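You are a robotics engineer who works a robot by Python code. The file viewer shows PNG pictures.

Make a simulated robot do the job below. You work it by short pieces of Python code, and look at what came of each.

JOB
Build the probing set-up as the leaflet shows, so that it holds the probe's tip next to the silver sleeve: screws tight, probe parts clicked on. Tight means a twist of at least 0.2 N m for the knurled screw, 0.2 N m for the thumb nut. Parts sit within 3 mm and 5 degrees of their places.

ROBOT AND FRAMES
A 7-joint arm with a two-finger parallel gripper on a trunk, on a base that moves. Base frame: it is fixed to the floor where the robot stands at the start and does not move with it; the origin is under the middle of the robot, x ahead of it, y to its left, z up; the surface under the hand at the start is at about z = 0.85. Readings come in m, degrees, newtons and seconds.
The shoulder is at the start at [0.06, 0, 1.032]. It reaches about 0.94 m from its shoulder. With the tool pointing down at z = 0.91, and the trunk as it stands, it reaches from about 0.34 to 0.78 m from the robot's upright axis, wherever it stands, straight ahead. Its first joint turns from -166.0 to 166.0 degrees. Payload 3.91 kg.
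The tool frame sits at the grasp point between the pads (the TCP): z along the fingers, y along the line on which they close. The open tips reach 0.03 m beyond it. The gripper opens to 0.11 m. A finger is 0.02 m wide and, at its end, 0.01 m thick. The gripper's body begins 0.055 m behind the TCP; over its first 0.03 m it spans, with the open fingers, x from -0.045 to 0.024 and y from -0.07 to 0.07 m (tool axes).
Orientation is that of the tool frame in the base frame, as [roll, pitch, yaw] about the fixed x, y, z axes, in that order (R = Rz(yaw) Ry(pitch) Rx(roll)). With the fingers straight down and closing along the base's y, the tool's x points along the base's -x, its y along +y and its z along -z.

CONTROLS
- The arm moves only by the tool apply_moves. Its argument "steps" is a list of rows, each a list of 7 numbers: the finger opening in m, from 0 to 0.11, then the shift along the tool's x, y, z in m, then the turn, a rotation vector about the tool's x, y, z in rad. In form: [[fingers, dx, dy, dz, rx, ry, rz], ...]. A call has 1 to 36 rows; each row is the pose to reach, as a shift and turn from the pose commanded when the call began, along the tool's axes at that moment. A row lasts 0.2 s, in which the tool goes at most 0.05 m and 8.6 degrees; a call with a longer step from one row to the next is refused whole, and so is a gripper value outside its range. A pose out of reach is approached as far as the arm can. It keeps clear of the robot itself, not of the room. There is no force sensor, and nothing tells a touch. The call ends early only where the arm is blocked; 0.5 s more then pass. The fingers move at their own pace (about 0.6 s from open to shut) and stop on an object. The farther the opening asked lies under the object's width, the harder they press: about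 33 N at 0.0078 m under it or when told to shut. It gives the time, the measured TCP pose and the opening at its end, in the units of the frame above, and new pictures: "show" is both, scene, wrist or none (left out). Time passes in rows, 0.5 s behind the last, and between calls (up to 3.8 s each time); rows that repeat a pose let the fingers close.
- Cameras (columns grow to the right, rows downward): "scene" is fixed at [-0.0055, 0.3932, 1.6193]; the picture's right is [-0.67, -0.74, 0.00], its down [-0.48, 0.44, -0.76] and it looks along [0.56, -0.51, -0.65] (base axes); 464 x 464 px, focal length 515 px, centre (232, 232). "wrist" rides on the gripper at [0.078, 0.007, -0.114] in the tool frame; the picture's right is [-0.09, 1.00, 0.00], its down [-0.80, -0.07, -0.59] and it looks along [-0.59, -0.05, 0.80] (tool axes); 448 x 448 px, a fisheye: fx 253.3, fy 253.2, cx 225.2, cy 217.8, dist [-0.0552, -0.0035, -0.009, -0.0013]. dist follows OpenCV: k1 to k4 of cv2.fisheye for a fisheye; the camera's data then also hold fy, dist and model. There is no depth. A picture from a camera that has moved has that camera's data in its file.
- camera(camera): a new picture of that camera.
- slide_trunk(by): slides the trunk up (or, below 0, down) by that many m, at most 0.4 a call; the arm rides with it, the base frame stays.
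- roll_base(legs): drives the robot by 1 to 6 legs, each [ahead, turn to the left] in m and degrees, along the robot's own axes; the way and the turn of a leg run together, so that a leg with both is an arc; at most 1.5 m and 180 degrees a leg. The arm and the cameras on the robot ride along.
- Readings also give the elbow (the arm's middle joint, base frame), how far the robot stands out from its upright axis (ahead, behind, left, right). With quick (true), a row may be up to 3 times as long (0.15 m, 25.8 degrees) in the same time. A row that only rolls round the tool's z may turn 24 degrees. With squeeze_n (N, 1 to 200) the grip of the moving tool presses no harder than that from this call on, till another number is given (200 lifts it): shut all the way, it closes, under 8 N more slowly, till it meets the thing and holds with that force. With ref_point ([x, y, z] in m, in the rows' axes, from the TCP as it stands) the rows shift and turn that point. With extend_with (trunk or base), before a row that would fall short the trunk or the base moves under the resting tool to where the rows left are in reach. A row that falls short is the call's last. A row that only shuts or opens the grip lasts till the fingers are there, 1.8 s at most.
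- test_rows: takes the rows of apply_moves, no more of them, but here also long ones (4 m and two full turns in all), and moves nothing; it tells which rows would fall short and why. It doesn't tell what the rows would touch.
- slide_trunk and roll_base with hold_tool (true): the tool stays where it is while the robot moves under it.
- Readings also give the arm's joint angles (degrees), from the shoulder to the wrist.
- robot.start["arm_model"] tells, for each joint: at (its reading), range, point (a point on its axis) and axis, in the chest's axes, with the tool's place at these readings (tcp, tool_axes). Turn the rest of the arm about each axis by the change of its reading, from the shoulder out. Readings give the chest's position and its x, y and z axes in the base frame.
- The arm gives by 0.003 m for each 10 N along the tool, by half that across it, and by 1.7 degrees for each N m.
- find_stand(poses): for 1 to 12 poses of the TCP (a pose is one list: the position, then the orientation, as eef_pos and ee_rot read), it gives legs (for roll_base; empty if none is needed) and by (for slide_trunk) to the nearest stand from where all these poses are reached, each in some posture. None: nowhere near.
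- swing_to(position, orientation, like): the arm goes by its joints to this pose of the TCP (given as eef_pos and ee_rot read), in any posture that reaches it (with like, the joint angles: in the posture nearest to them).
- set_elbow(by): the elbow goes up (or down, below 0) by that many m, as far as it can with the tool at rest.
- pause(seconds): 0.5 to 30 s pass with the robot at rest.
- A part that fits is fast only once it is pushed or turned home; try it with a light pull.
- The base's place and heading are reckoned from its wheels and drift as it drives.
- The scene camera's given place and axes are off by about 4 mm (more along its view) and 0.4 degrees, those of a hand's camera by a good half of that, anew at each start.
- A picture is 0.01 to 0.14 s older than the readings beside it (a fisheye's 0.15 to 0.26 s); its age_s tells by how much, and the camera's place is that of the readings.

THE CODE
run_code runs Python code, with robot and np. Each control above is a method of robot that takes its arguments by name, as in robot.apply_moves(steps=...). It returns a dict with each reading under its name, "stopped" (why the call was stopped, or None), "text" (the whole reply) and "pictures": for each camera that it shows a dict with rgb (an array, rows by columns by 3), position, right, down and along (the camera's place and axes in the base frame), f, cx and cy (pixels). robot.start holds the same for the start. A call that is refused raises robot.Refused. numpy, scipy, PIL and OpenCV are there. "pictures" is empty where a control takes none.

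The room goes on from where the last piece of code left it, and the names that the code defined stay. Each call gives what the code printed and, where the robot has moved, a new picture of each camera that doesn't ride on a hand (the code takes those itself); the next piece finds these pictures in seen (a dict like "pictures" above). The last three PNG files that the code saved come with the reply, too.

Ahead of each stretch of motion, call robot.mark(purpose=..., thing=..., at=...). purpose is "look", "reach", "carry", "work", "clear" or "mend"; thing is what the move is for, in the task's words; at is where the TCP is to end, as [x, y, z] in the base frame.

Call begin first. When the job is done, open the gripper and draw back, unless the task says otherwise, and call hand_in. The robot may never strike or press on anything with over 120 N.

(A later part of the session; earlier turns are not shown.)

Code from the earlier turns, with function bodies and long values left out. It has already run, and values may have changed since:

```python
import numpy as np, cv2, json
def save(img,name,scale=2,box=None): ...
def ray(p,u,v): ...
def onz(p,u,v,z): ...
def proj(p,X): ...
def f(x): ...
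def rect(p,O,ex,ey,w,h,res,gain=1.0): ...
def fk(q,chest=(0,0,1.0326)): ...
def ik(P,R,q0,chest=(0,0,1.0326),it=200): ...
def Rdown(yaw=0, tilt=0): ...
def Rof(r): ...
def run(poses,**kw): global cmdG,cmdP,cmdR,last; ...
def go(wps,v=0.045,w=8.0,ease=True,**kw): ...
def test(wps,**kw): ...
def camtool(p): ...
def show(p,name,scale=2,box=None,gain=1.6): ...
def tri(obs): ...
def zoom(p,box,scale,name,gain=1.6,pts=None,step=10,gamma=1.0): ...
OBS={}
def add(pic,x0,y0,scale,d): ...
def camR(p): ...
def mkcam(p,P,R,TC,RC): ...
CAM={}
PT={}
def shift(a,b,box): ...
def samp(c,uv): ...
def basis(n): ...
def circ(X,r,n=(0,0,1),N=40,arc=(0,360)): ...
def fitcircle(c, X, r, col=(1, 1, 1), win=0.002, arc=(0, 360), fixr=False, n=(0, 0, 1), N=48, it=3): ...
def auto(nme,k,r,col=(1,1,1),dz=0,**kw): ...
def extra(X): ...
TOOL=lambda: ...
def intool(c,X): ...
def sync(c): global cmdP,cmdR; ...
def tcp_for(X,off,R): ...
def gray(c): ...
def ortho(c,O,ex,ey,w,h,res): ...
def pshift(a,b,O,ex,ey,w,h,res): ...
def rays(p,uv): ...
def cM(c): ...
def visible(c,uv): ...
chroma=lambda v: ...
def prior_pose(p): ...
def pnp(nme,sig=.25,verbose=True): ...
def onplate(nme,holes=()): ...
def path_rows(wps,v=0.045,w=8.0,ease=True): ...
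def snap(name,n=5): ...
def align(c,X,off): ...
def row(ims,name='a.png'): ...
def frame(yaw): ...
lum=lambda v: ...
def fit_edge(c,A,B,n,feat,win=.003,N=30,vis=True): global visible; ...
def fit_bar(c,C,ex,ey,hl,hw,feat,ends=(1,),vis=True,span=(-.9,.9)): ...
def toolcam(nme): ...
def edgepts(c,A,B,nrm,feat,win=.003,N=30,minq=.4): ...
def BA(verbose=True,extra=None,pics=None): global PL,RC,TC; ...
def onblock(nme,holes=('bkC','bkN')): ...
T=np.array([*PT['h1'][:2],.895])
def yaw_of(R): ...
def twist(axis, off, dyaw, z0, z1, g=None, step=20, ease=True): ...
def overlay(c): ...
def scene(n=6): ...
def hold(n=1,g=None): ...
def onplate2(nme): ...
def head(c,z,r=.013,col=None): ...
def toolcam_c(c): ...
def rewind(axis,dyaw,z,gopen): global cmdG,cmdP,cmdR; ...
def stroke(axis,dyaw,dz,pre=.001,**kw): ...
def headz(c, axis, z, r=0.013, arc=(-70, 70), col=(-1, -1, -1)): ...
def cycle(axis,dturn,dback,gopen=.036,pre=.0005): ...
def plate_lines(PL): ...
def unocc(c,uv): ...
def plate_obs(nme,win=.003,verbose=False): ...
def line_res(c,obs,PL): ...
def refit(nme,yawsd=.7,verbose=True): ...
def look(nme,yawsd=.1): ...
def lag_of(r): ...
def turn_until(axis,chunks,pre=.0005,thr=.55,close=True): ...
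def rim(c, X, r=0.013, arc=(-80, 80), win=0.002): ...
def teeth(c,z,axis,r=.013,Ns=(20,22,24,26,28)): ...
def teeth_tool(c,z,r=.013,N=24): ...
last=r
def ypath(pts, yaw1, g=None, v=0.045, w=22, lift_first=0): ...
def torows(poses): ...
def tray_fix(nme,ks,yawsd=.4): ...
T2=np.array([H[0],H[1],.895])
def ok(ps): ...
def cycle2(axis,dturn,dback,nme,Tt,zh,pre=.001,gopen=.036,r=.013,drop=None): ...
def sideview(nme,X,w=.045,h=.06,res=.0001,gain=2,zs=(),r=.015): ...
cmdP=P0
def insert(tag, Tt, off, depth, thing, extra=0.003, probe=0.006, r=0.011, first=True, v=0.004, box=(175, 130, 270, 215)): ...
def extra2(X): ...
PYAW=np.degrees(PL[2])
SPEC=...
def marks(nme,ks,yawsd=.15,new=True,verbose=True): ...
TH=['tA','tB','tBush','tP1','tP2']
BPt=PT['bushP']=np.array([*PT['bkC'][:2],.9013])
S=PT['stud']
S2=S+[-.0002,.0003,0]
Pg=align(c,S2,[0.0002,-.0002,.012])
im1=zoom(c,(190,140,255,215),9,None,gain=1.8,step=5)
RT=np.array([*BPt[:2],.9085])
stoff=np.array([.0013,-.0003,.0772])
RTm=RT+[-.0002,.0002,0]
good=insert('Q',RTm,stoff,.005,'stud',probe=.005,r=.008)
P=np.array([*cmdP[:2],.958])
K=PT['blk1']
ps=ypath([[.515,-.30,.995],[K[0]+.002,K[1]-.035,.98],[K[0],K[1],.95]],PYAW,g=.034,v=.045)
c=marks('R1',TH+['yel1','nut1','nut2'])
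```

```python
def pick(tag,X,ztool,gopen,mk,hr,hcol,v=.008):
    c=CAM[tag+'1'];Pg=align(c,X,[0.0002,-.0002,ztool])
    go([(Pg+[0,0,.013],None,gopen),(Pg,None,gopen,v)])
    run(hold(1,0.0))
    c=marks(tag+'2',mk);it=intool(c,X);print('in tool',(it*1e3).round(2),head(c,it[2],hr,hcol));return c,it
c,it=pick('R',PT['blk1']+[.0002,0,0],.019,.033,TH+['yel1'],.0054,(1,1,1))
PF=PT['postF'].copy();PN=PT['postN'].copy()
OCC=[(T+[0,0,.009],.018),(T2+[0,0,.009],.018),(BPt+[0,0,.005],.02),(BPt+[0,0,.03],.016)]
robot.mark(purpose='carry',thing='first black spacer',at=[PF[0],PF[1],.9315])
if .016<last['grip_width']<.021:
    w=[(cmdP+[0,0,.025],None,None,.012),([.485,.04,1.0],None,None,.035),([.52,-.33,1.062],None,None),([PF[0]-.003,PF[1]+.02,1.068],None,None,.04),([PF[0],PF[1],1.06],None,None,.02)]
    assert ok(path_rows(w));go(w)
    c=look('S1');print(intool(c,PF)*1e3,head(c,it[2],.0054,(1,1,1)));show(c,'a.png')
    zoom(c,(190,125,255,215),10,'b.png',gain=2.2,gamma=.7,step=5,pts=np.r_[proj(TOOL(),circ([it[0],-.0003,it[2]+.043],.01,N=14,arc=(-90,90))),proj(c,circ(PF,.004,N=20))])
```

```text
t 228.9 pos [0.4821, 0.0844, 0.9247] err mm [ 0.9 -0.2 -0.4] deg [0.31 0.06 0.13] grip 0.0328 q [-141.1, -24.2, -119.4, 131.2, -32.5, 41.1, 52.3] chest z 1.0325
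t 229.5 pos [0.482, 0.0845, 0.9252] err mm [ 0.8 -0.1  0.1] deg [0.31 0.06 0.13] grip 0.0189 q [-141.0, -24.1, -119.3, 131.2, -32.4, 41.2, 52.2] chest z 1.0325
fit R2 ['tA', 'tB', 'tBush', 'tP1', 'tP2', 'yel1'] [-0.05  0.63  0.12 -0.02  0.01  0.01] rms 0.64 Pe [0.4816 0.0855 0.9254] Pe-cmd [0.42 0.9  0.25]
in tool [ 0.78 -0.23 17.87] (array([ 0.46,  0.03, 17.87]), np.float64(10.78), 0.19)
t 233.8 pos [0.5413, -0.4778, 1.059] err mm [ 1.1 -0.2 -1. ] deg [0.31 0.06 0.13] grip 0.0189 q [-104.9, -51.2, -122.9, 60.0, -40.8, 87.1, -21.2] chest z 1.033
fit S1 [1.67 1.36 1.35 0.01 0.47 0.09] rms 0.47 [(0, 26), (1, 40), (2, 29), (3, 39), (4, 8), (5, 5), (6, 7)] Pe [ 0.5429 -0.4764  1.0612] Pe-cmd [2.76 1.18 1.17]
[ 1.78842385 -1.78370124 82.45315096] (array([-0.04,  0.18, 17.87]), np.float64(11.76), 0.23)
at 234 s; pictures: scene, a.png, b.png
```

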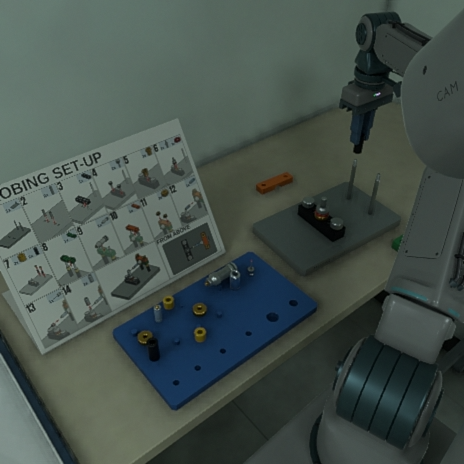

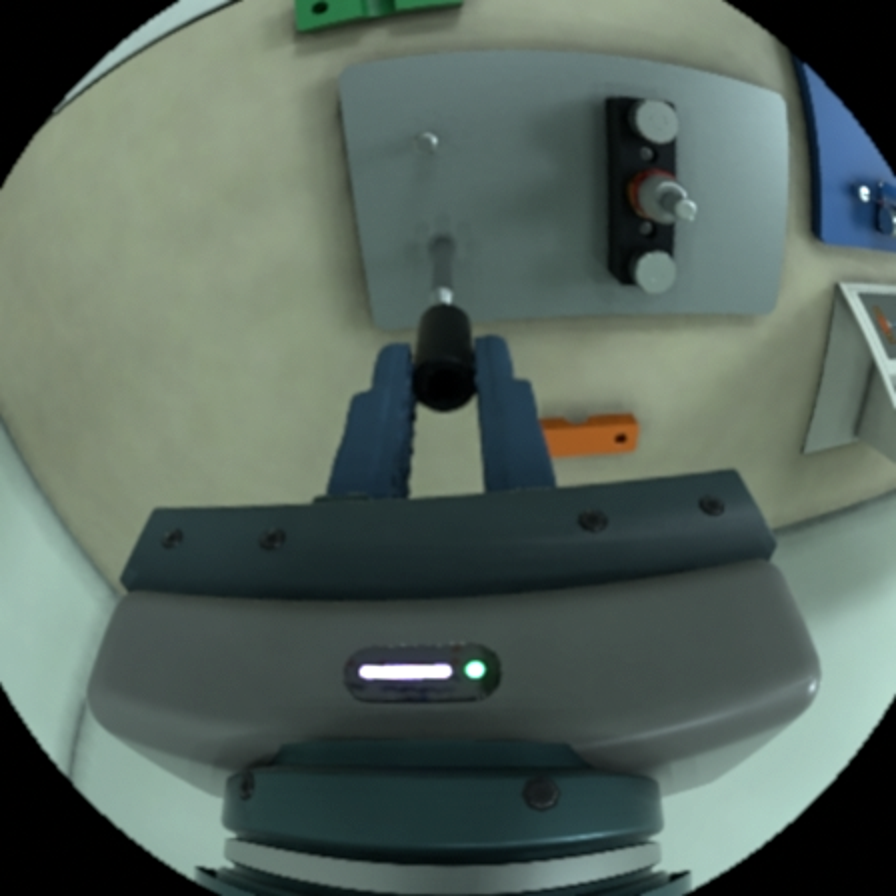

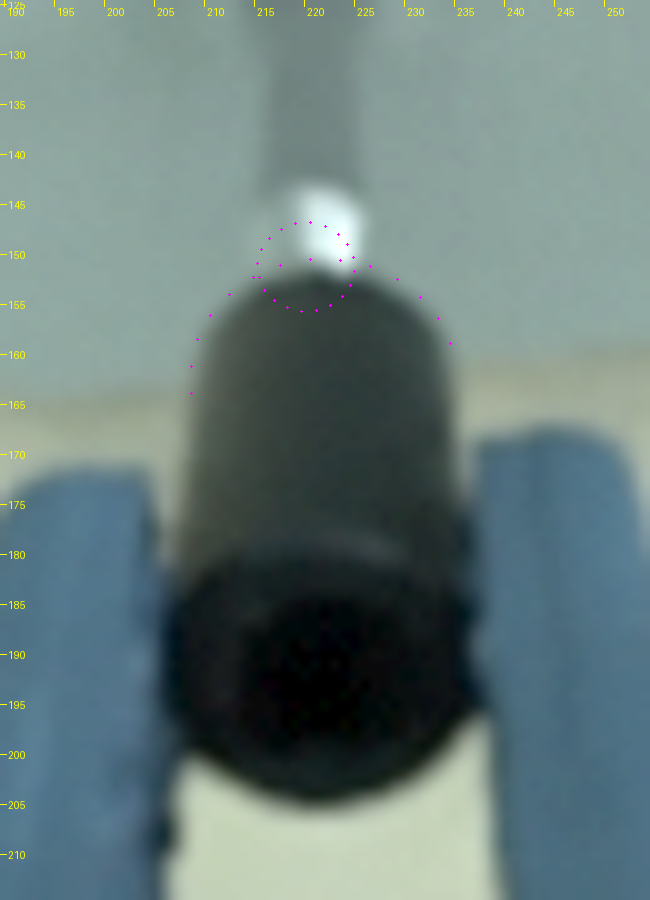

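```python
PT['scF']=np.array([*PT['h1'][:2],.9107]);PT['scN']=np.array([*PT['h4'][:2],.9107])
SPEC.update(scF=(.013,None),scN=(.013,None))
def look2(nme,ks,yawsd=.1,new=True):
    c=snap(nme) if new else CAM[nme]
    for k in OBS: OBS[k].pop(nme,None)
    c=refit(nme,yawsd,False)
    for k in ks:
        r0,col=SPEC[k]
        if not visible(c,proj(c,circ(PT[k],r0*1.1,N=8))).all(): continue
        X,r_,e=fitcircle(c,PT[k],r0,col,win=.0022)
        good=e<.00026 and abs(r_-r0)<.0006 and np.linalg.norm(X-PT[k])<.003
        print(k,((X-PT[k])*1e3).round(1)[:2],round(r_*2e3,1),round(e*1e3,2),'' if good else 'x',end=' | ')
        if good: OBS.setdefault(k,{})[nme]=tuple(proj(c,X)[0])
    print();return refit(nme,yawsd)
for n in('M6','O7','Q1','S1'):
    c=CAM[n]
    for k in('scF','scN'):
        X,r_,e=fitcircle(c,PT[k],.013,None,win=.0022);print(n,k,((X-PT[k])*1e3).round(1)[:2],round(r_*2e3,1),round(e*1e3,2))
plate_obs('S1',.002,True)
boff1=np.array([.0003,-.0002,.061]);c=CAM['S1']
Pt=align(c,PF+[0,0,.004],boff1);Pt[:2]=(Pt[:2]+cmdP[:2]+(Pt[:2]-cmdP[:2])*.3)/2+(Pt[:2]-cmdP[:2])*.1
go([(Pt,None,None,.006)])
c=look2('S2',['scF','scN','gr1','gr2','or2']);print(intool(c,PF)*1e3)
zoom(c,(185,55,260,215),6,'b.png',gain=2.2,gamma=.8,step=10,pts=np.r_[proj(c,circ(PF,.004,N=20)),proj(c,circ(PN,.004,N=20)),proj(c,circ([*PF[:2],.8694],.005,N=20)),proj(c,circ([*PN[:2],.8694],.005,N=20))])
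```

```text
M6 scF [ 0.2 -0.3] 27.6 0.17
M6 scN [-0.2 -0.4] 27.6 0.19
O7 scF [ 0.3 -0.3] 27.5 0.17
O7 scN [-0.1 -0.4] 27.5 0.18
Q1 scF [ 0.6 -3.3] 23.6 0.27
Q1 scN [-0.1 -0.3] 27.6 0.18
S1 scF [ 0.5 -0.4] 26.2 0.2
S1 scN [ 1.7 -0.3] 26.0 0.14
0 27 0.04 0.39 | 1 40 -0.95 0.39 | 2 30 0.1 0.39 | 3 39 -0.2 0.24 | post 4 7 -0.14 0.29 d 9.2 | post 5 5 1.31 0.15 d 7.9 | 6 7 -0.02 0.14 | S1
t 234.9 pos [0.5385, -0.4789, 1.043] err mm [-0.3 -0.4  0.4] deg [0.21 0.07 0.13] grip 0.0189 q [-104.0, -51.7, -123.0, 62.4, -41.3, 84.9, -20.6] chest z 1.033
scF [-0.5  0.1] 26.0 0.17  | scN [ 0.4 -0.3] 25.9 0.15  | or2 [-0.8  0.3] 8.8 0.16 x | 
fit S2 [ 0.07  0.16  1.65 -0.08  0.01  0.  ] rms 0.38 [(0, 23), (1, 39), (2, 27), (3, 39), (4, 10), (6, 7)] Pe [ 0.539  -0.4784  1.044 ] Pe-cmd [0.21 0.13 1.42]
[-1.18330098  0.91491472 65.24145174]
at 235 s; pictures: scene, b.png
```

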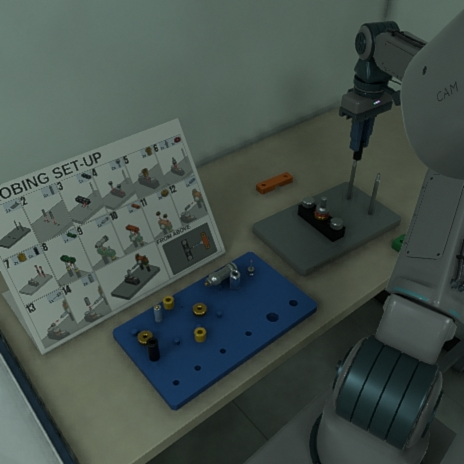

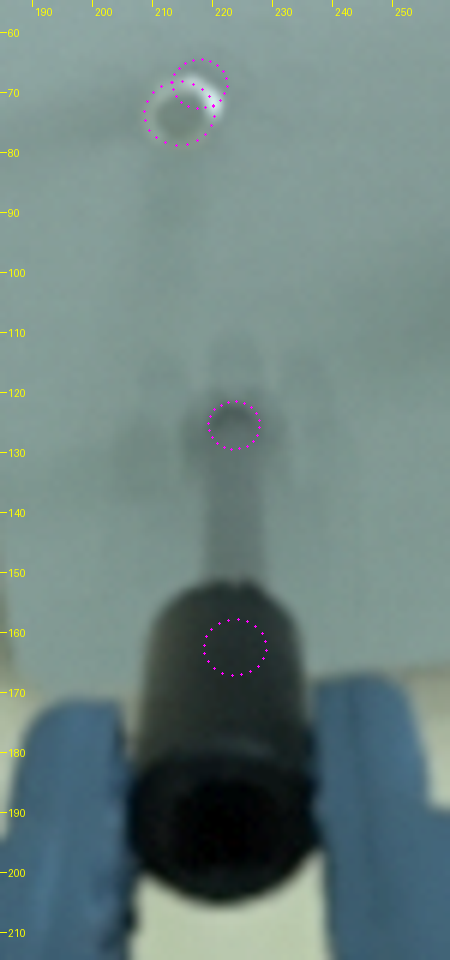

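```python
def onpost(tag,n0,Pp,off,zseat,thing,mk,extra=.002):
    c=CAM[tag+str(n0)]
    robot.mark(purpose='work',thing=thing,at=[float(Pp[0]),float(Pp[1]),float(zseat+off[2])])
    Pa=align(c,Pp,off)
    go([(Pa+[0,0,.0015],None,None),(Pa-[0,0,.006],None,None,.0025)],ease=False)
    c=look2(tag+str(n0+1),mk);h=intool(c,Pp)-off;print('entered',(h*1e3).round(2))
    if h[2]>-.0035: return False
    Pb=align(c,Pp,[off[0],off[1],off[2]+h[2]]);Pa=np.array([*(.5*Pa[:2]+.5*Pb[:2]),Pa[2]])
    go([(Pa-[0,0,.02],None,None,.004)],ease=False)
    e=last['eef_pos'][2]-cmdP[2]
    if e>.004 or last['stopped']: print('resists');return False
    go([(Pa-[0,0,Pp[2]-zseat-.008],None,None,.016),(Pa-[0,0,Pp[2]-zseat+extra],None,None,.005)])
    c=look2(tag+str(n0+2),mk);print('lower end at',(c['Pe']+c['Re']@off).round(4),'seat',zseat);return True
MK=['scF','scN']
good=onpost('S',2,PF,boff1,.8697,'first black spacer',MK)
show(CAM[sorted(k for k in CAM if k[0]=='S' and k[1:].isdigit())[-1]],'a.png')
```

```text
t 236.0 pos [0.5398, -0.4766, 1.0324] err mm [-0.6  1.   0.1] deg [0.31 0.06 0.13] grip 0.0189 q [-103.9, -52.2, -123.1, 63.5, -41.7, 83.7, -19.9] chest z 1.033
scF [-0.4  0.3] 26.4 0.19  | scN [ 0.3 -0.2] 25.8 0.16  | 
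fit S3 [ 1.01 -1.11  0.48 -0.15 -0.02 -0.01] rms 0.37 [(0, 26), (1, 39), (2, 28), (3, 39), (4, 12), (6, 7)] Pe [ 0.5409 -0.478   1.0334] Pe-cmd [ 0.47 -0.4   1.12]
entered [ 0.35  0.51 -6.29]
t 237.1 pos [0.5395, -0.4775, 1.0185] err mm [-0.7 -0.2  0.2] deg [ 0.2  -0.02  0.13] grip 0.0189 q [-103.4, -52.8, -123.2, 65.3, -42.2, 81.7, -19.3] chest z 1.033
t 239.1 pos [0.5419, -0.477, 0.9312] err mm [1.7 0.3 3.9] deg [0.21 0.07 0.13] grip 0.0189 q [-103.3, -57.6, -126.9, 71.5, -45.2, 72.1, -16.6] chest z 1.0335
scF [-0.4  0.1] 26.1 0.22  | scN [0.3 0.5] 25.4 0.17  | 
fit S4 [-0.99 -1.56 -1.19  0.01 -0.03 -0.01] rms 0.42 [(0, 18), (1, 8), (2, 3), (3, 33), (5, 3), (6, 3)] Pe [ 0.5405 -0.4786  0.9302] Pe-cmd [ 0.31 -1.3   2.9 ]
lower end at [ 0.5401 -0.4786  0.8692] seat 0.8697
at 239 s; pictures: scene, a.png
```

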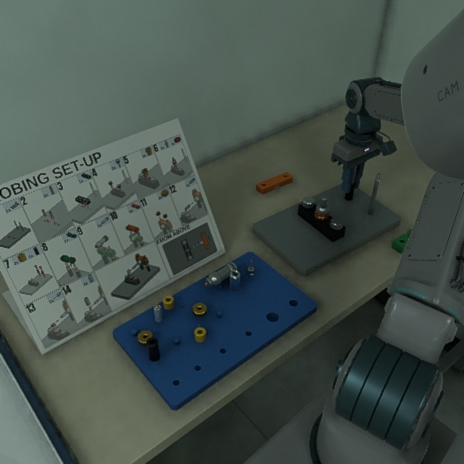

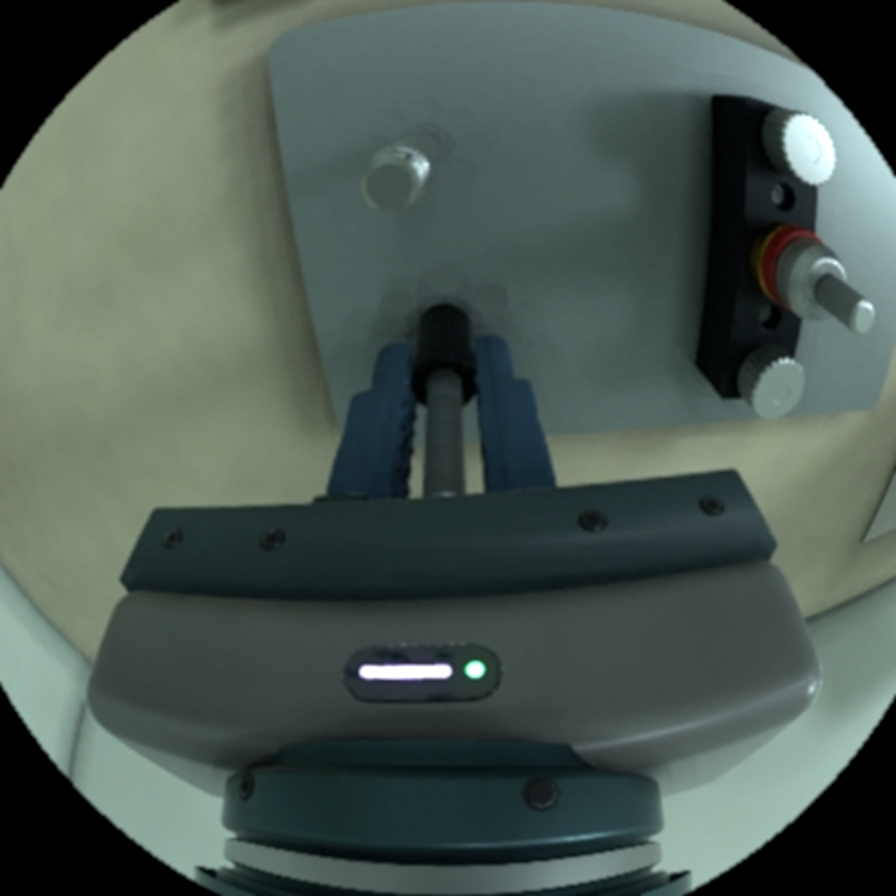

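```python
def release(thing,zrel,gopen,ztop):
    robot.mark(purpose='clear',thing=thing,at=[float(cmdP[0]),float(cmdP[1]),ztop])
    P=np.array([*cmdP[:2],zrel])
    return go([(P,None,None),(P,None,gopen),([P[0],P[1],ztop],None,gopen,.03)],ease=False)
release('first black spacer',.9305,.034,1.02)
K=PT['blk2']
robot.mark(purpose='reach',thing='second black spacer',at=[K[0],K[1],.9265])
ps=ypath([[.535,-.44,1.03],[.52,-.30,1.025],[K[0]+.002,K[1]-.035,.985],[K[0],K[1]-.0008,.95]],PYAW,g=.034,v=.047)
assert ok(ps);run(ps)
c=marks('T1',TH+['yel1','nut1','nut2'])
X,rr,e=fitcircle(c,K,.0055,(1,1,1));print((X-K)*1e3,rr*2e3,e*1e3)
assert np.linalg.norm(X-K)<.002 and e<.0003
c,it=pick('T',X,.0185,.033,TH+['yel1'],.0054,(1,1,1))
zoom(c,(190,125,255,215),8,'b.png',gain=2.2,gamma=.7,step=5)
```

```text
t 240.8 pos [0.5404, -0.4779, 1.0198] err mm [ 0.2 -0.6 -0.2] deg [ 0.2  -0.02  0.13] grip 0.0337 q [-103.5, -52.9, -123.0, 64.8, -42.4, 82.2, -19.3] chest z 1.0333
t 244.4 pos [0.4845, 0.1319, 0.9488] err mm [ 1.6 -0.5 -1.2] deg [0.11 0.09 0.13] grip 0.0337 q [-145.3, -24.0, -115.3, 127.2, -30.5, 46.4, 57.4] chest z 1.0331
fit T1 ['tB', 'tP1', 'tP2', 'yel1', 'nut2'] [-0.43 -1.7   1.24 -0.03  0.02  0.08] rms 0.44 Pe [0.4833 0.1305 0.9503] Pe-cmd [ 0.44 -1.91  0.31]
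[-0.66004426 -0.00213947  0.        ] 10.848570068333043 0.1795485979850105
t 245.5 pos [0.4821, 0.134, 0.9253] err mm [ 0.1 -1.3 -0.5] deg [0.21 0.07 0.13] grip 0.0337 q [-147.8, -27.7, -117.1, 128.5, -36.3, 44.1, 62.8] chest z 1.0323
t 246.1 pos [0.4819, 0.1339, 0.9254] err mm [-0.1 -1.4 -0.4] deg [0.11 0.09 0.13] grip 0.0189 q [-147.9, -27.6, -117.2, 128.5, -36.3, 44.2, 62.9] chest z 1.0323
fit T2 ['tA', 'tB', 'tP1', 'tP2', 'yel1'] [-0.98  0.32 -0.26 -0.01  0.02  0.  ] rms 0.77 Pe [0.4816 0.1344 0.9253] Pe-cmd [-0.38 -0.92 -0.57]
in tool [-0.73 -1.09 17.62] (array([ 0.06,  1.64, 17.62]), np.float64(14.13), 0.27)
at 246 s; pictures: scene, b.png
```

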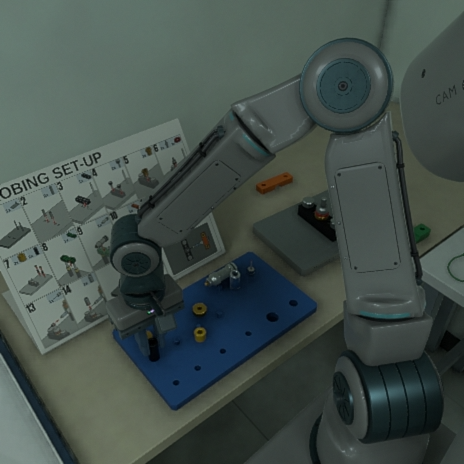

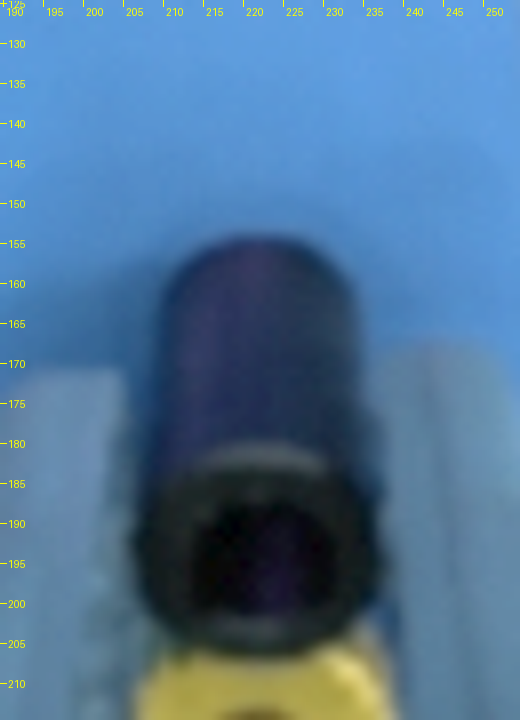

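```python
boff2=np.array([-.0009,-.0002,.0607])
robot.mark(purpose='carry',thing='second black spacer',at=[PN[0],PN[1],.9305])
Ph=PN+[0,0,.005]-Rdown(PYAW)@boff2
w=[(cmdP+[0,0,.025],None,None,.012),([.483,.08,1.0],None,None,.035),([.475,-.33,1.058],None,None),([Ph[0],Ph[1]+.015,1.062],None,None,.04),(Ph,None,None,.008)]
assert ok(path_rows(w));go(w)
c=look2('U1',MK+['gr1','gr2']);print(intool(c,PN)*1e3);show(c,'a.png')
zoom(c,(185,105,260,215),8,'b.png',gain=2.2,gamma=.8,step=10,pts=np.r_[proj(TOOL(),circ(boff2-[0,0,.001],.01,N=14,arc=(-90,90))),proj(c,circ(PN,.004,N=20)),proj(c,circ([*PN[:2],.8694],.005,N=20))])
```

```text
t 251.4 pos [0.4695, -0.4685, 1.043] err mm [-0.4 -0.  -1.4] deg [0.21 0.07 0.13] grip 0.0186 q [-88.6, -49.8, -110.9, 77.4, -45.9, 82.9, -17.4] chest z 1.0323
scF [-0.9  0.3] 26.3 0.22  | scN [0.1 0.3] 26.8 0.21  | gr1 [-0.2 -0. ] 10.0 0.12  | gr2 [0.1 0.1] 10.0 0.14  | 
fit U1 [ 0.82  0.36  0.01 -0.09 -0.02 -0.03] rms 0.42 [(0, 14), (1, 39), (2, 33), (3, 23), (5, 11), (6, 4)] Pe [ 0.4702 -0.4685  1.0435] Pe-cmd [ 0.37 -0.02 -0.89]
[-0.59792648 -0.30259765 64.80565819]
at 251 s; pictures: scene, a.png, b.png
```

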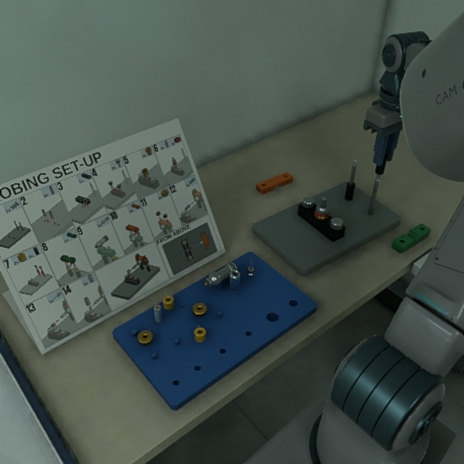

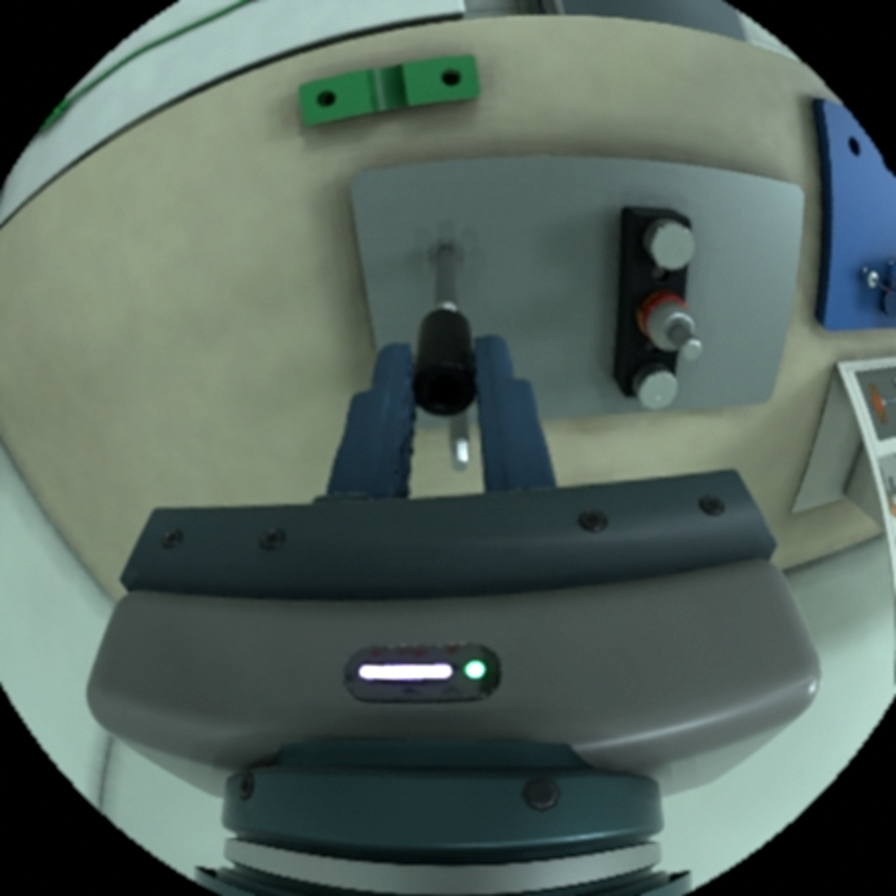

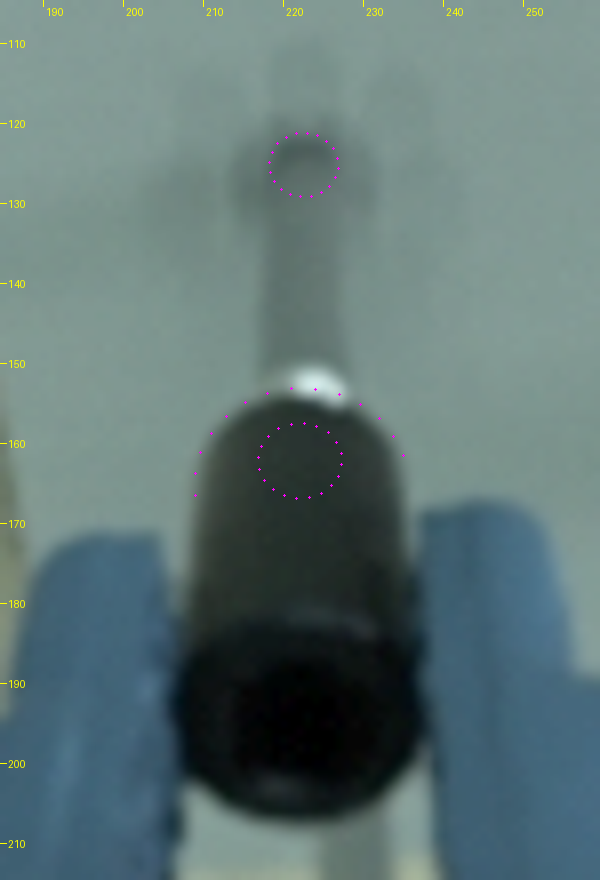

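```python
boff2=np.array([-.0012,-.0002,.0607])
good=onpost('U',1,PN,boff2,.8697,'second black spacer',MK+['gr1','gr2'],extra=.0015)
if good:
    c=CAM['U3'];assert (c['Pe']+c['Re']@boff2)[2]<.872
    release('second black spacer',.9305,.034,1.02)
    K=PT['yel1']
    robot.mark(purpose='reach',thing='first yellow spacer',at=[K[0],K[1],.9])
    ps=ypath([[.468,-.43,1.03],[.465,-.30,1.02],[K[0],K[1]-.035,.97],[K[0],K[1],.925]],PYAW,g=.034,v=.047)
    assert ok(ps);run(ps)
    c=marks('V1',TH+['yel1','nut1','nut2','yel2']);show(c,'a.png');print(intool(c,K)*1e3)
```

```text
t 252.6 pos [0.4688, -0.4697, 1.0325] err mm [-0.5 -1.2 -1.8] deg [0.21 0.07 0.13] grip 0.0186 q [-88.4, -50.3, -111.2, 78.6, -46.4, 81.7, -16.9] chest z 1.0323
scF [-1.8  0.1] 25.3 0.19  | scN [-0.1  0.5] 26.8 0.2  | gr1 [0.  0.1] 10.0 0.07  | gr2 [-0.1  0.1] 10.0 0.17  | 
fit U2 [ 0.54  0.22  0.62 -0.05 -0.01 -0.02] rms 0.5 [(0, 16), (1, 38), (2, 34), (3, 21), (5, 11), (6, 4)] Pe [ 0.4696 -0.4692  1.0336] Pe-cmd [ 0.35 -0.72 -0.78]
entered [ 0.06  0.69 -5.89]
t 253.8 pos [0.4691, -0.4681, 1.0194] err mm [-0.2  0.  -0.9] deg [0.21 0.07 0.13] grip 0.0186 q [-88.2, -51.0, -111.6, 79.9, -47.1, 80.2, -16.3] chest z 1.0323
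t 255.7 pos [0.4686, -0.4679, 0.9315] err mm [-0.7  0.2  1.7] deg [0.11 0.09 0.13] grip 0.0186 q [-88.8, -56.6, -115.8, 85.8, -52.6, 71.3, -12.4] chest z 1.0324
scN [ 0.1 -0.2] 26.5 0.19  | gr1 [-0.3 -0.6] 10.6 0.11  | gr2 [-0.3 -0.6] 10.9 0.12  | 
fit U3 [ 0.45 -0.13  0.27 -0.01 -0.02 -0.05] rms 0.32 [(1, 37), (2, 14), (3, 15)] Pe [ 0.4697 -0.4683  0.9319] Pe-cmd [ 0.42 -0.18  2.12]
lower end at [ 0.4708 -0.4686  0.8712] seat 0.8697
t 257.4 pos [0.4682, -0.4698, 1.0189] err mm [-1.1 -1.7 -1.1] deg [ 0.2  -0.02  0.13] grip 0.0337 q [-88.0, -51.4, -111.1, 79.9, -47.7, 80.4, -16.0] chest z 1.0322
t 260.6 pos [0.46, 0.0482, 0.9244] err mm [-1.6  0.5 -0.6] deg [0.11 0.09 0.13] grip 0.0337 q [-128.0, -24.0, -110.9, 136.1, -35.5, 40.7, 51.1] chest z 1.0325
fit V1 ['tA', 'tB', 'tBush', 'tP1', 'tP2', 'yel1'] [-0.25  0.64  0.75 -0.02  0.01 -0.  ] rms 0.59 Pe [0.4605 0.0501 0.9248] Pe-cmd [-1.1   2.41 -0.15]
[-1.46576764 -2.24440823 43.6021889 ]
at 261 s; pictures: scene, a.png
```

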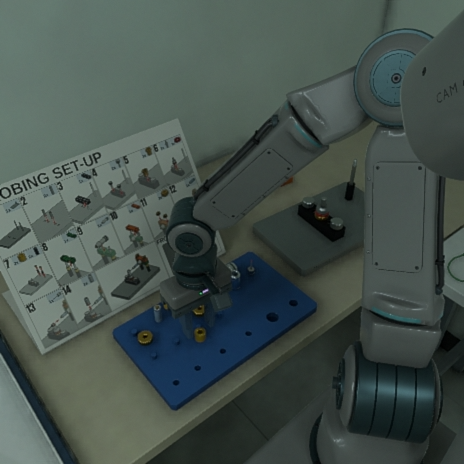

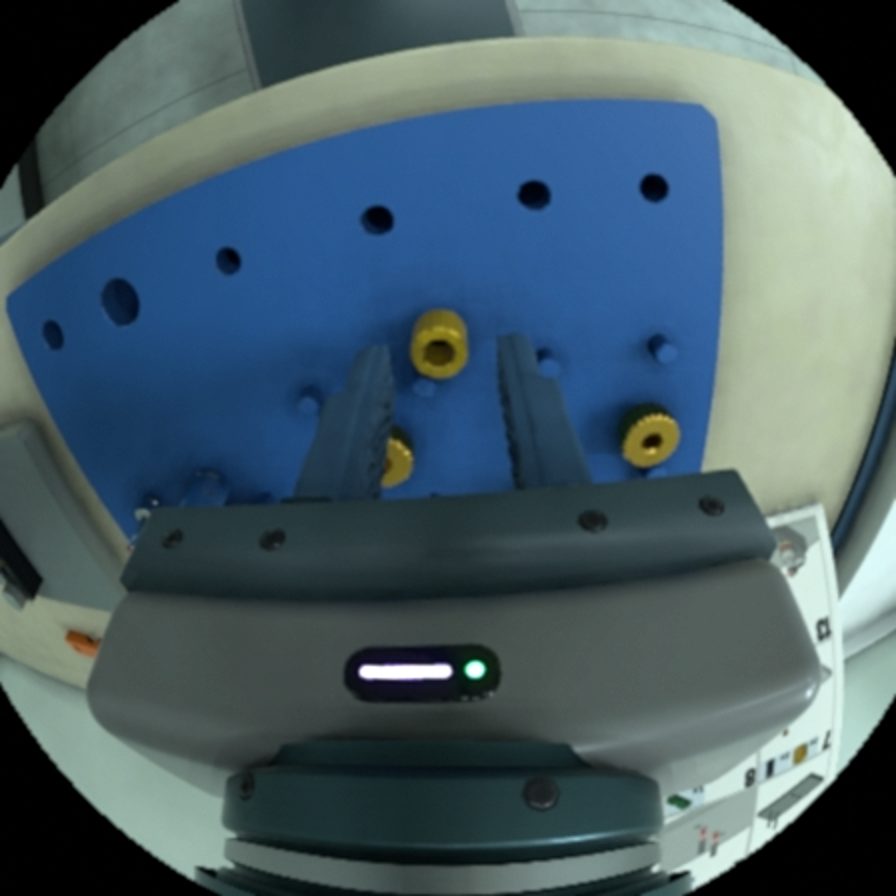

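```python
c=CAM['V1'];K=PT['yel1'];X,rr,e=fitcircle(c,K,.0052,(1,1,0));print((X-K)*1e3)
c,it=pick('V',X+[-.0004,0,0],.021,.033,TH,.0052,(1,1,0))
assert .016<last['grip_width']<.021
Xh,rr,e=fitcircle(toolcam('V2'),[0,0,it[2]],.0052,(1,1,0));yoff=np.array([Xh[0],-.0002,c['Pe'][2]-.8644]);print(yoff)
im1=zoom(c,(190,140,255,215),8,None,gain=1.8,gamma=.8,step=5)
robot.mark(purpose='carry',thing='first yellow spacer',at=[PF[0],PF[1],.951])
Ph=PF+[0,0,.005]-Rdown(PYAW)@yoff
w=[(cmdP+[0,0,.02],None,None,.012),([.468,.0,.975],None,None,.035),([.52,-.33,1.035],None,None),([Ph[0]-.002,Ph[1]+.015,1.04],None,None,.04),(Ph,None,None,.008)]
assert ok(path_rows(w));go(w)
POSTZ=[.92,.96]
c=look2('X1',MK+['gr1','gr2']);print(intool(c,PF)*1e3);show(c,'b.png')
row([im1,zoom(c,(185,60,260,215),6,None,gain=2,gamma=.8,step=10,pts=np.r_[proj(TOOL(),circ(yoff-[0,0,.001],.01,N=14,arc=(-90,90))),proj(c,circ(PF,.004,N=20)),proj(c,circ(PN,.004,N=20)),proj(c,circ([*PF[:2],.9127],.01,N=20)),proj(c,circ([*PN[:2],.9127],.01,N=20))])])
```

```text
[ 0.16546004 -0.15787724  0.        ]
t 261.7 pos [0.4628, 0.0452, 0.9023] err mm [ 0.1 -0.1 -0.1] deg [ 0.1  -0.01  0.13] grip 0.0337 q [-132.1, -26.5, -116.2, 136.8, -40.4, 38.1, 54.4] chest z 1.0325
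t 262.3 pos [0.4629, 0.0453, 0.902] err mm [ 0.2  0.  -0.4] deg [ 0.1  -0.01  0.13] grip 0.0184 q [-132.2, -26.5, -116.3, 136.8, -40.5, 38.0, 54.5] chest z 1.0325
fit V2 ['tA', 'tB', 'tBush', 'tP1', 'tP2'] [-0.45  0.33  0.45 -0.01  0.01  0.02] rms 0.43 Pe [0.4619 0.0456 0.9026] Pe-cmd [-0.82  0.38  0.17]
in tool [ 0.77  1.77 21.33] (array([-0.12, -0.25, 21.33]), np.float64(10.54), 0.12)
[-0.00012209 -0.0002      0.0381677 ]
t 266.8 pos [0.5408, -0.4783, 1.0219] err mm [ 0.7 -0.9 -0. ] deg [ 0.1  -0.01  0.13] grip 0.0184 q [-101.4, -55.6, -116.4, 64.8, -47.9, 84.8, -16.8] chest z 1.0325
scF [-0.2  0.2] 26.3 0.17  | scN [ 0.5 -0.3] 26.0 0.14  | 
fit X1 [-0.24  0.84 -0.05 -0.11  0.02  0.03] rms 0.3 [(0, 25), (1, 36), (2, 28), (3, 38), (4, 5), (6, 6)] Pe [ 0.5404 -0.4772  1.0218] Pe-cmd [ 0.29  0.19 -0.12]
[ 0.1270262  -0.37302449 43.05279302]
at 267 s; pictures: scene, b.png, a.png
```

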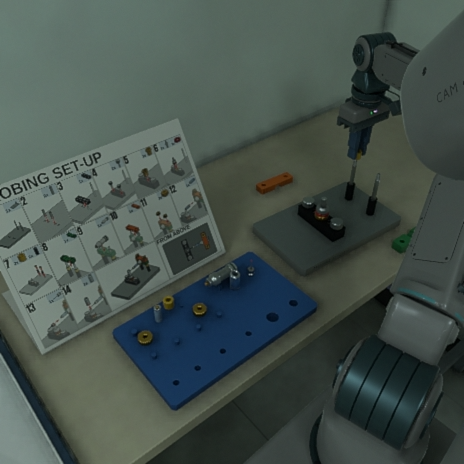

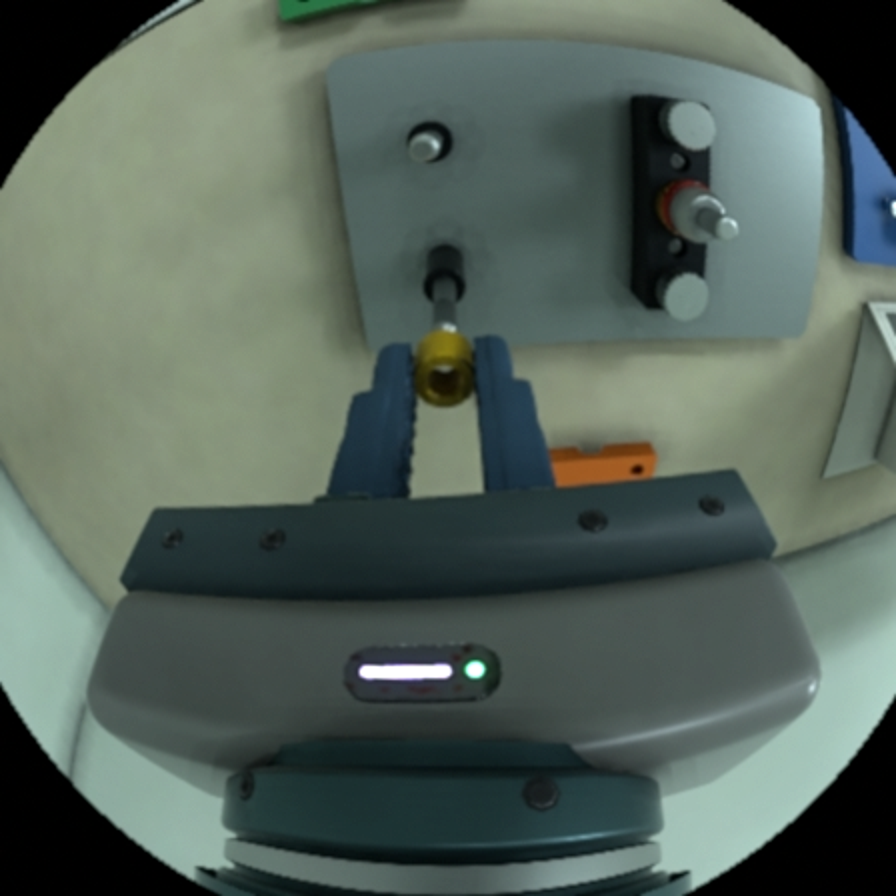

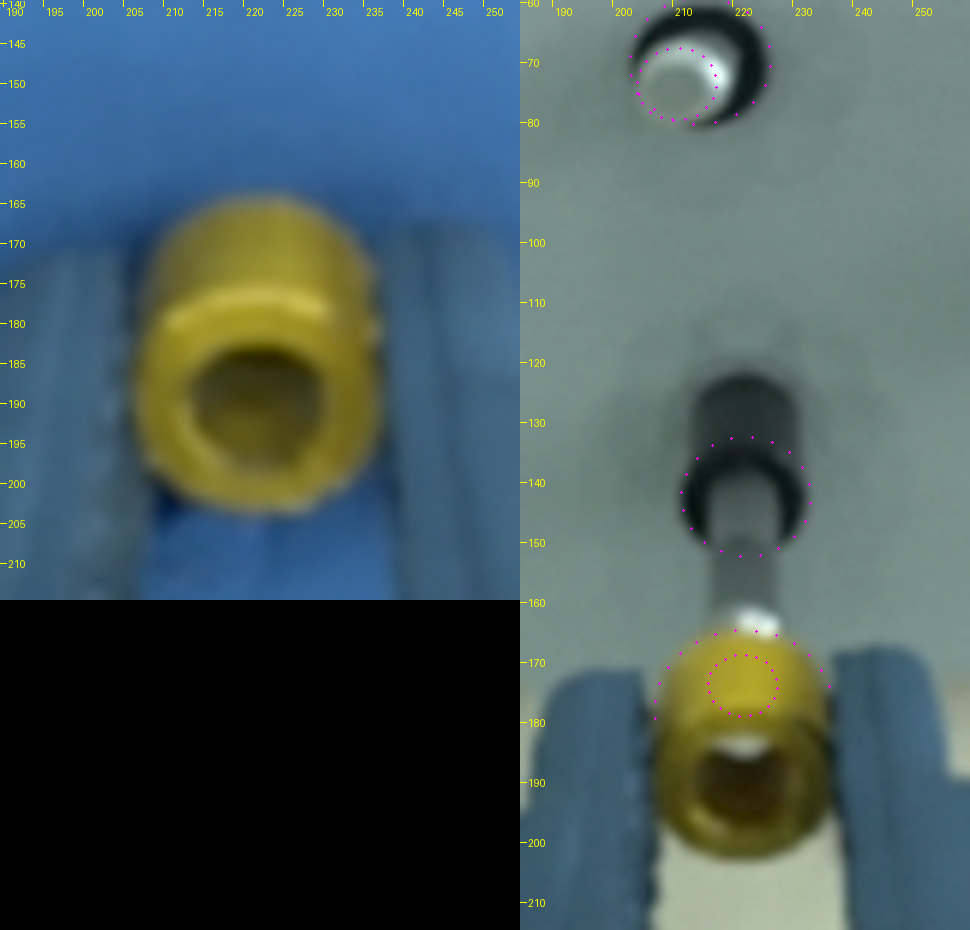

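```python
good=onpost('X',1,PF,yoff,.9127,'first yellow spacer',MK,extra=.0015)
if good:
    c=CAM['X3'];assert (c['Pe']+c['Re']@yoff)[2]<.9155
    release('first yellow spacer',float(c['Pe'][2]),.034,1.02)
    K=PT['yel2']
    robot.mark(purpose='reach',thing='second yellow spacer',at=[K[0],K[1],.902])
    ps=ypath([[.54,-.44,1.03],[.53,-.30,1.02],[K[0]-.006,K[1]-.03,.975],[K[0],K[1]-.001,.94]],-42,g=.032,v=.047,lift_first=.15)
    assert ok(ps);run(ps);YU=-42
    c=marks('Y1',TH+['nut1','nut2','yel2']);show(c,'a.png');print(intool(c,K)*1e3,intool(c,PT['ext'])*1e3)
```

```text
t 268.0 pos [0.5404, -0.4777, 1.0101] err mm [ 0.6 -0.2 -0.9] deg [0.11 0.09 0.13] grip 0.0184 q [-101.1, -56.1, -116.6, 66.1, -48.3, 83.6, -16.3] chest z 1.0325
scF [-0.6  0.1] 26.3 0.2  | scN [ 0.6 -0.4] 25.8 0.13  | 
fit X2 [-0.05  0.47  1.21 -0.08  0.01  0.01] rms 0.4 [(0, 22), (1, 35), (2, 27), (3, 37), (4, 3), (6, 5)] Pe [ 0.5397 -0.4775  1.0114] Pe-cmd [-0.09 -0.02  0.39]
entered [-0.38  0.21 -5.49]
t 269.0 pos [0.5405, -0.478, 0.9949] err mm [ 0.5 -0.6 -2.1] deg [ 0.2  -0.02  0.13] grip 0.0184 q [-100.8, -56.9, -116.9, 67.4, -48.9, 82.0, -15.7] chest z 1.0325
t 270.5 pos [0.5406, -0.4777, 0.9514] err mm [ 0.6 -0.3  1.9] deg [-0.1   0.01  0.03] grip 0.0184 q [-100.9, -59.1, -119.5, 70.4, -50.1, 76.9, -14.5] chest z 1.033
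scF [-0.5  0.1] 26.2 0.17  | scN [0.3 0. ] 25.4 0.15  | 
fit X3 [-0.01 -0.21  0.29  0.01 -0.01 -0.03] rms 0.29 [(0, 21), (1, 24), (2, 17), (3, 34), (6, 3)] Pe [ 0.5403 -0.4783  0.9517] Pe-cmd [ 0.28 -0.91  2.2 ]
lower end at [ 0.5404 -0.4786  0.9135] seat 0.9127
t 272.2 pos [0.5403, -0.4772, 1.0201] err mm [0.3 0.2 0.1] deg [-0.01 -0.1   0.03] grip 0.0343 q [-101.2, -55.3, -116.8, 65.5, -47.6, 84.2, -16.8] chest z 1.0328
t 275.5 pos [0.5602, 0.0441, 0.9401] err mm [-0.7  1.1  0.1] deg [ 0.15 -0.13 -0.2 ] grip 0.0323 q [-138.9, -31.9, -121.4, 117.9, -35.9, 50.0, 80.3] chest z 1.0326
fit Y1 ['tA', 'tB', 'tBush', 'tP1', 'nut1', 'nut2', 'yel2'] [-0.65  0.47 -0.19 -0.04  0.02  0.37] rms 0.75 Pe [0.5598 0.0442 0.9398] Pe-cmd [-1.11  1.19 -0.16]
[-0.96884666  0.48947413 58.84937296] [33.85914781 15.72129026 39.04342691]
at 275 s; pictures: scene, a.png
```

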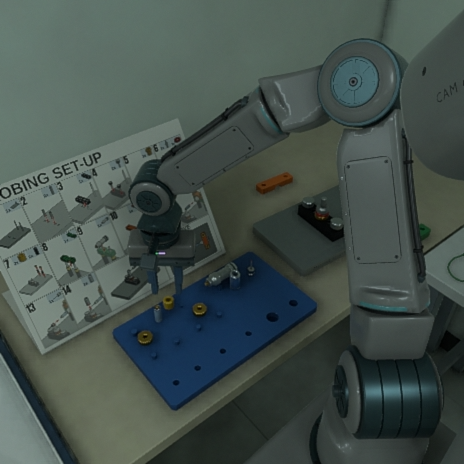

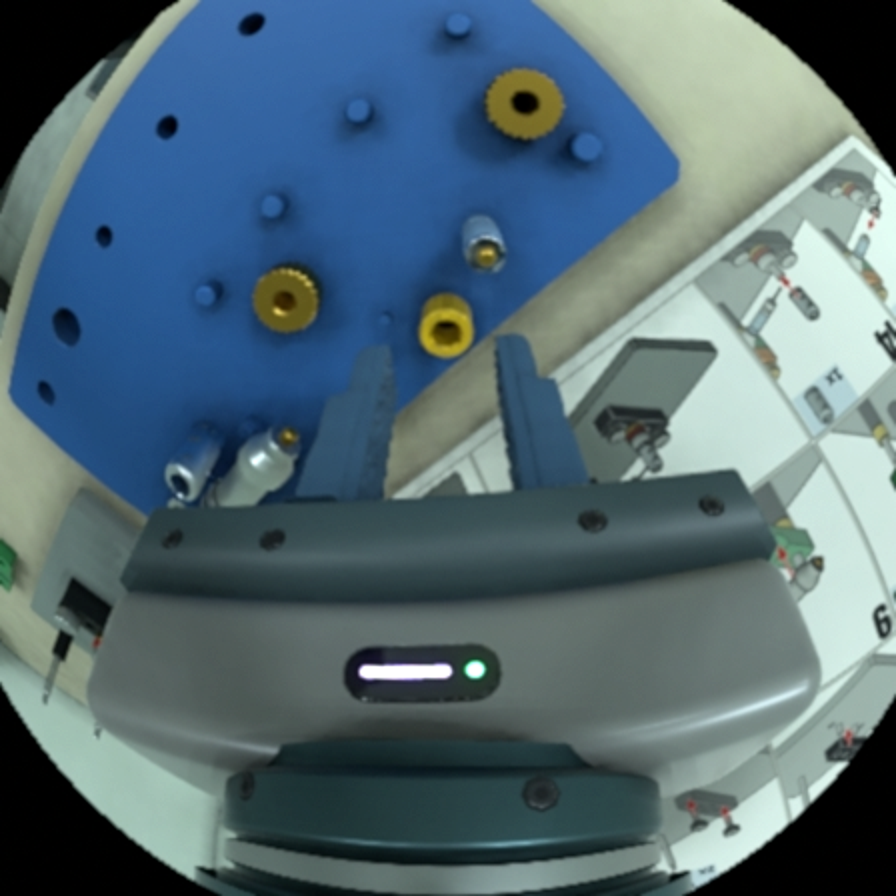

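```python
c=CAM['Y1'];K=PT['yel2'];X,rr,e=fitcircle(c,K,.0052,(1,1,0));print((X-K)*1e3)
Pg=align(c,X,[0.0002,-.0002,.021]);go([(Pg+[0,0,.02],None,.032,.02),(Pg,None,.032,.009)]);run(hold(1,0.0))
c=marks('Y2',TH+['nut1','nut2']);it=intool(c,X);print(it*1e3)
assert .016<last['grip_width']<.021
Xh,rr,e=fitcircle(toolcam('Y2'),[0,0,it[2]],.0052,(1,1,0));yoff=np.array([Xh[0],-.0002,c['Pe'][2]-.8644]);print(yoff,rr,e)
im1=zoom(c,(190,140,255,215),8,None,gain=1.8,gamma=.8,step=5)
robot.mark(purpose='carry',thing='second yellow spacer',at=[PN[0],PN[1],.951])
Ph=PN+[0,0,.005]-Rdown(PYAW)@yoff
w=[(cmdP+[0,0,.03],None,None,.015),([.55,.0,.98],Rdown(-38),None,.035),([.485,-.33,1.035],Rdown(PYAW),None),([Ph[0]+.001,Ph[1]+.015,1.04],None,None,.04),(Ph,None,None,.008)]
assert ok(path_rows(w));go(w);YU=PYAW
c=look2('Z1',MK+['gr1','gr2']);print(intool(c,PN)*1e3)
row([im1,zoom(c,(185,100,260,215),6,None,gain=2,gamma=.8,step=10,pts=np.r_[proj(TOOL(),circ(yoff-[0,0,.001],.01,N=14,arc=(-90,90))),proj(c,circ(PN,.004,N=20)),proj(c,circ([*PN[:2],.9127],.01,N=20))])])
```

```text
[ 0.03788619 -0.48451472  0.        ]
t 276.8 pos [0.5621, 0.0431, 0.9017] err mm [-0.2  0.8 -0.5] deg [ 0.07  0.07 -0.  ] grip 0.0323 q [-141.1, -36.6, -123.8, 119.1, -42.3, 47.1, 85.0] chest z 1.0323
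t 277.3 pos [0.5622, 0.0432, 0.9015] err mm [-0.1  0.9 -0.7] deg [ 0.07  0.07 -0.  ] grip 0.0183 q [-141.1, -36.6, -123.9, 119.0, -42.3, 47.1, 85.0] chest z 1.0323
fit Y2 ['tA', 'tB', 'tBush', 'nut1', 'nut2'] [-0.94  0.25  1.12 -0.02  0.03  0.05] rms 0.37 Pe [0.5611 0.0433 0.9025] Pe-cmd [-1.16  1.05  0.34]
[ 0.21783498 -0.03207722 21.50086123]
[ 0.00023424 -0.0002      0.03808806] 0.0052001851973992215 0.00013776662843519795
t 281.8 pos [0.4696, -0.4691, 1.0211] err mm [-1.4 -0.5 -0.7] deg [ 0.31  0.06 -0.07] grip 0.0183 q [-87.8, -52.8, -109.1, 79.5, -49.2, 81.9, -14.9] chest z 1.0323
scF [-1.1  0.3] 26.3 0.19  | scN [-0.   0.3] 26.7 0.2  | gr1 [-0.4  0. ] 10.2 0.1  | gr2 [-0.2  0.2] 10.4 0.16  | 
fit Z1 [ 1.01  0.14  0.6  -0.05 -0.02 -0.01] rms 0.44 [(0, 10), (1, 37), (2, 34), (3, 21), (5, 7)] Pe [ 0.4713 -0.4682  1.0218] Pe-cmd [ 0.26  0.38 -0.05]
[ 0.34887449 -0.84092617 43.03103311]
at 282 s; pictures: scene, a.png
```

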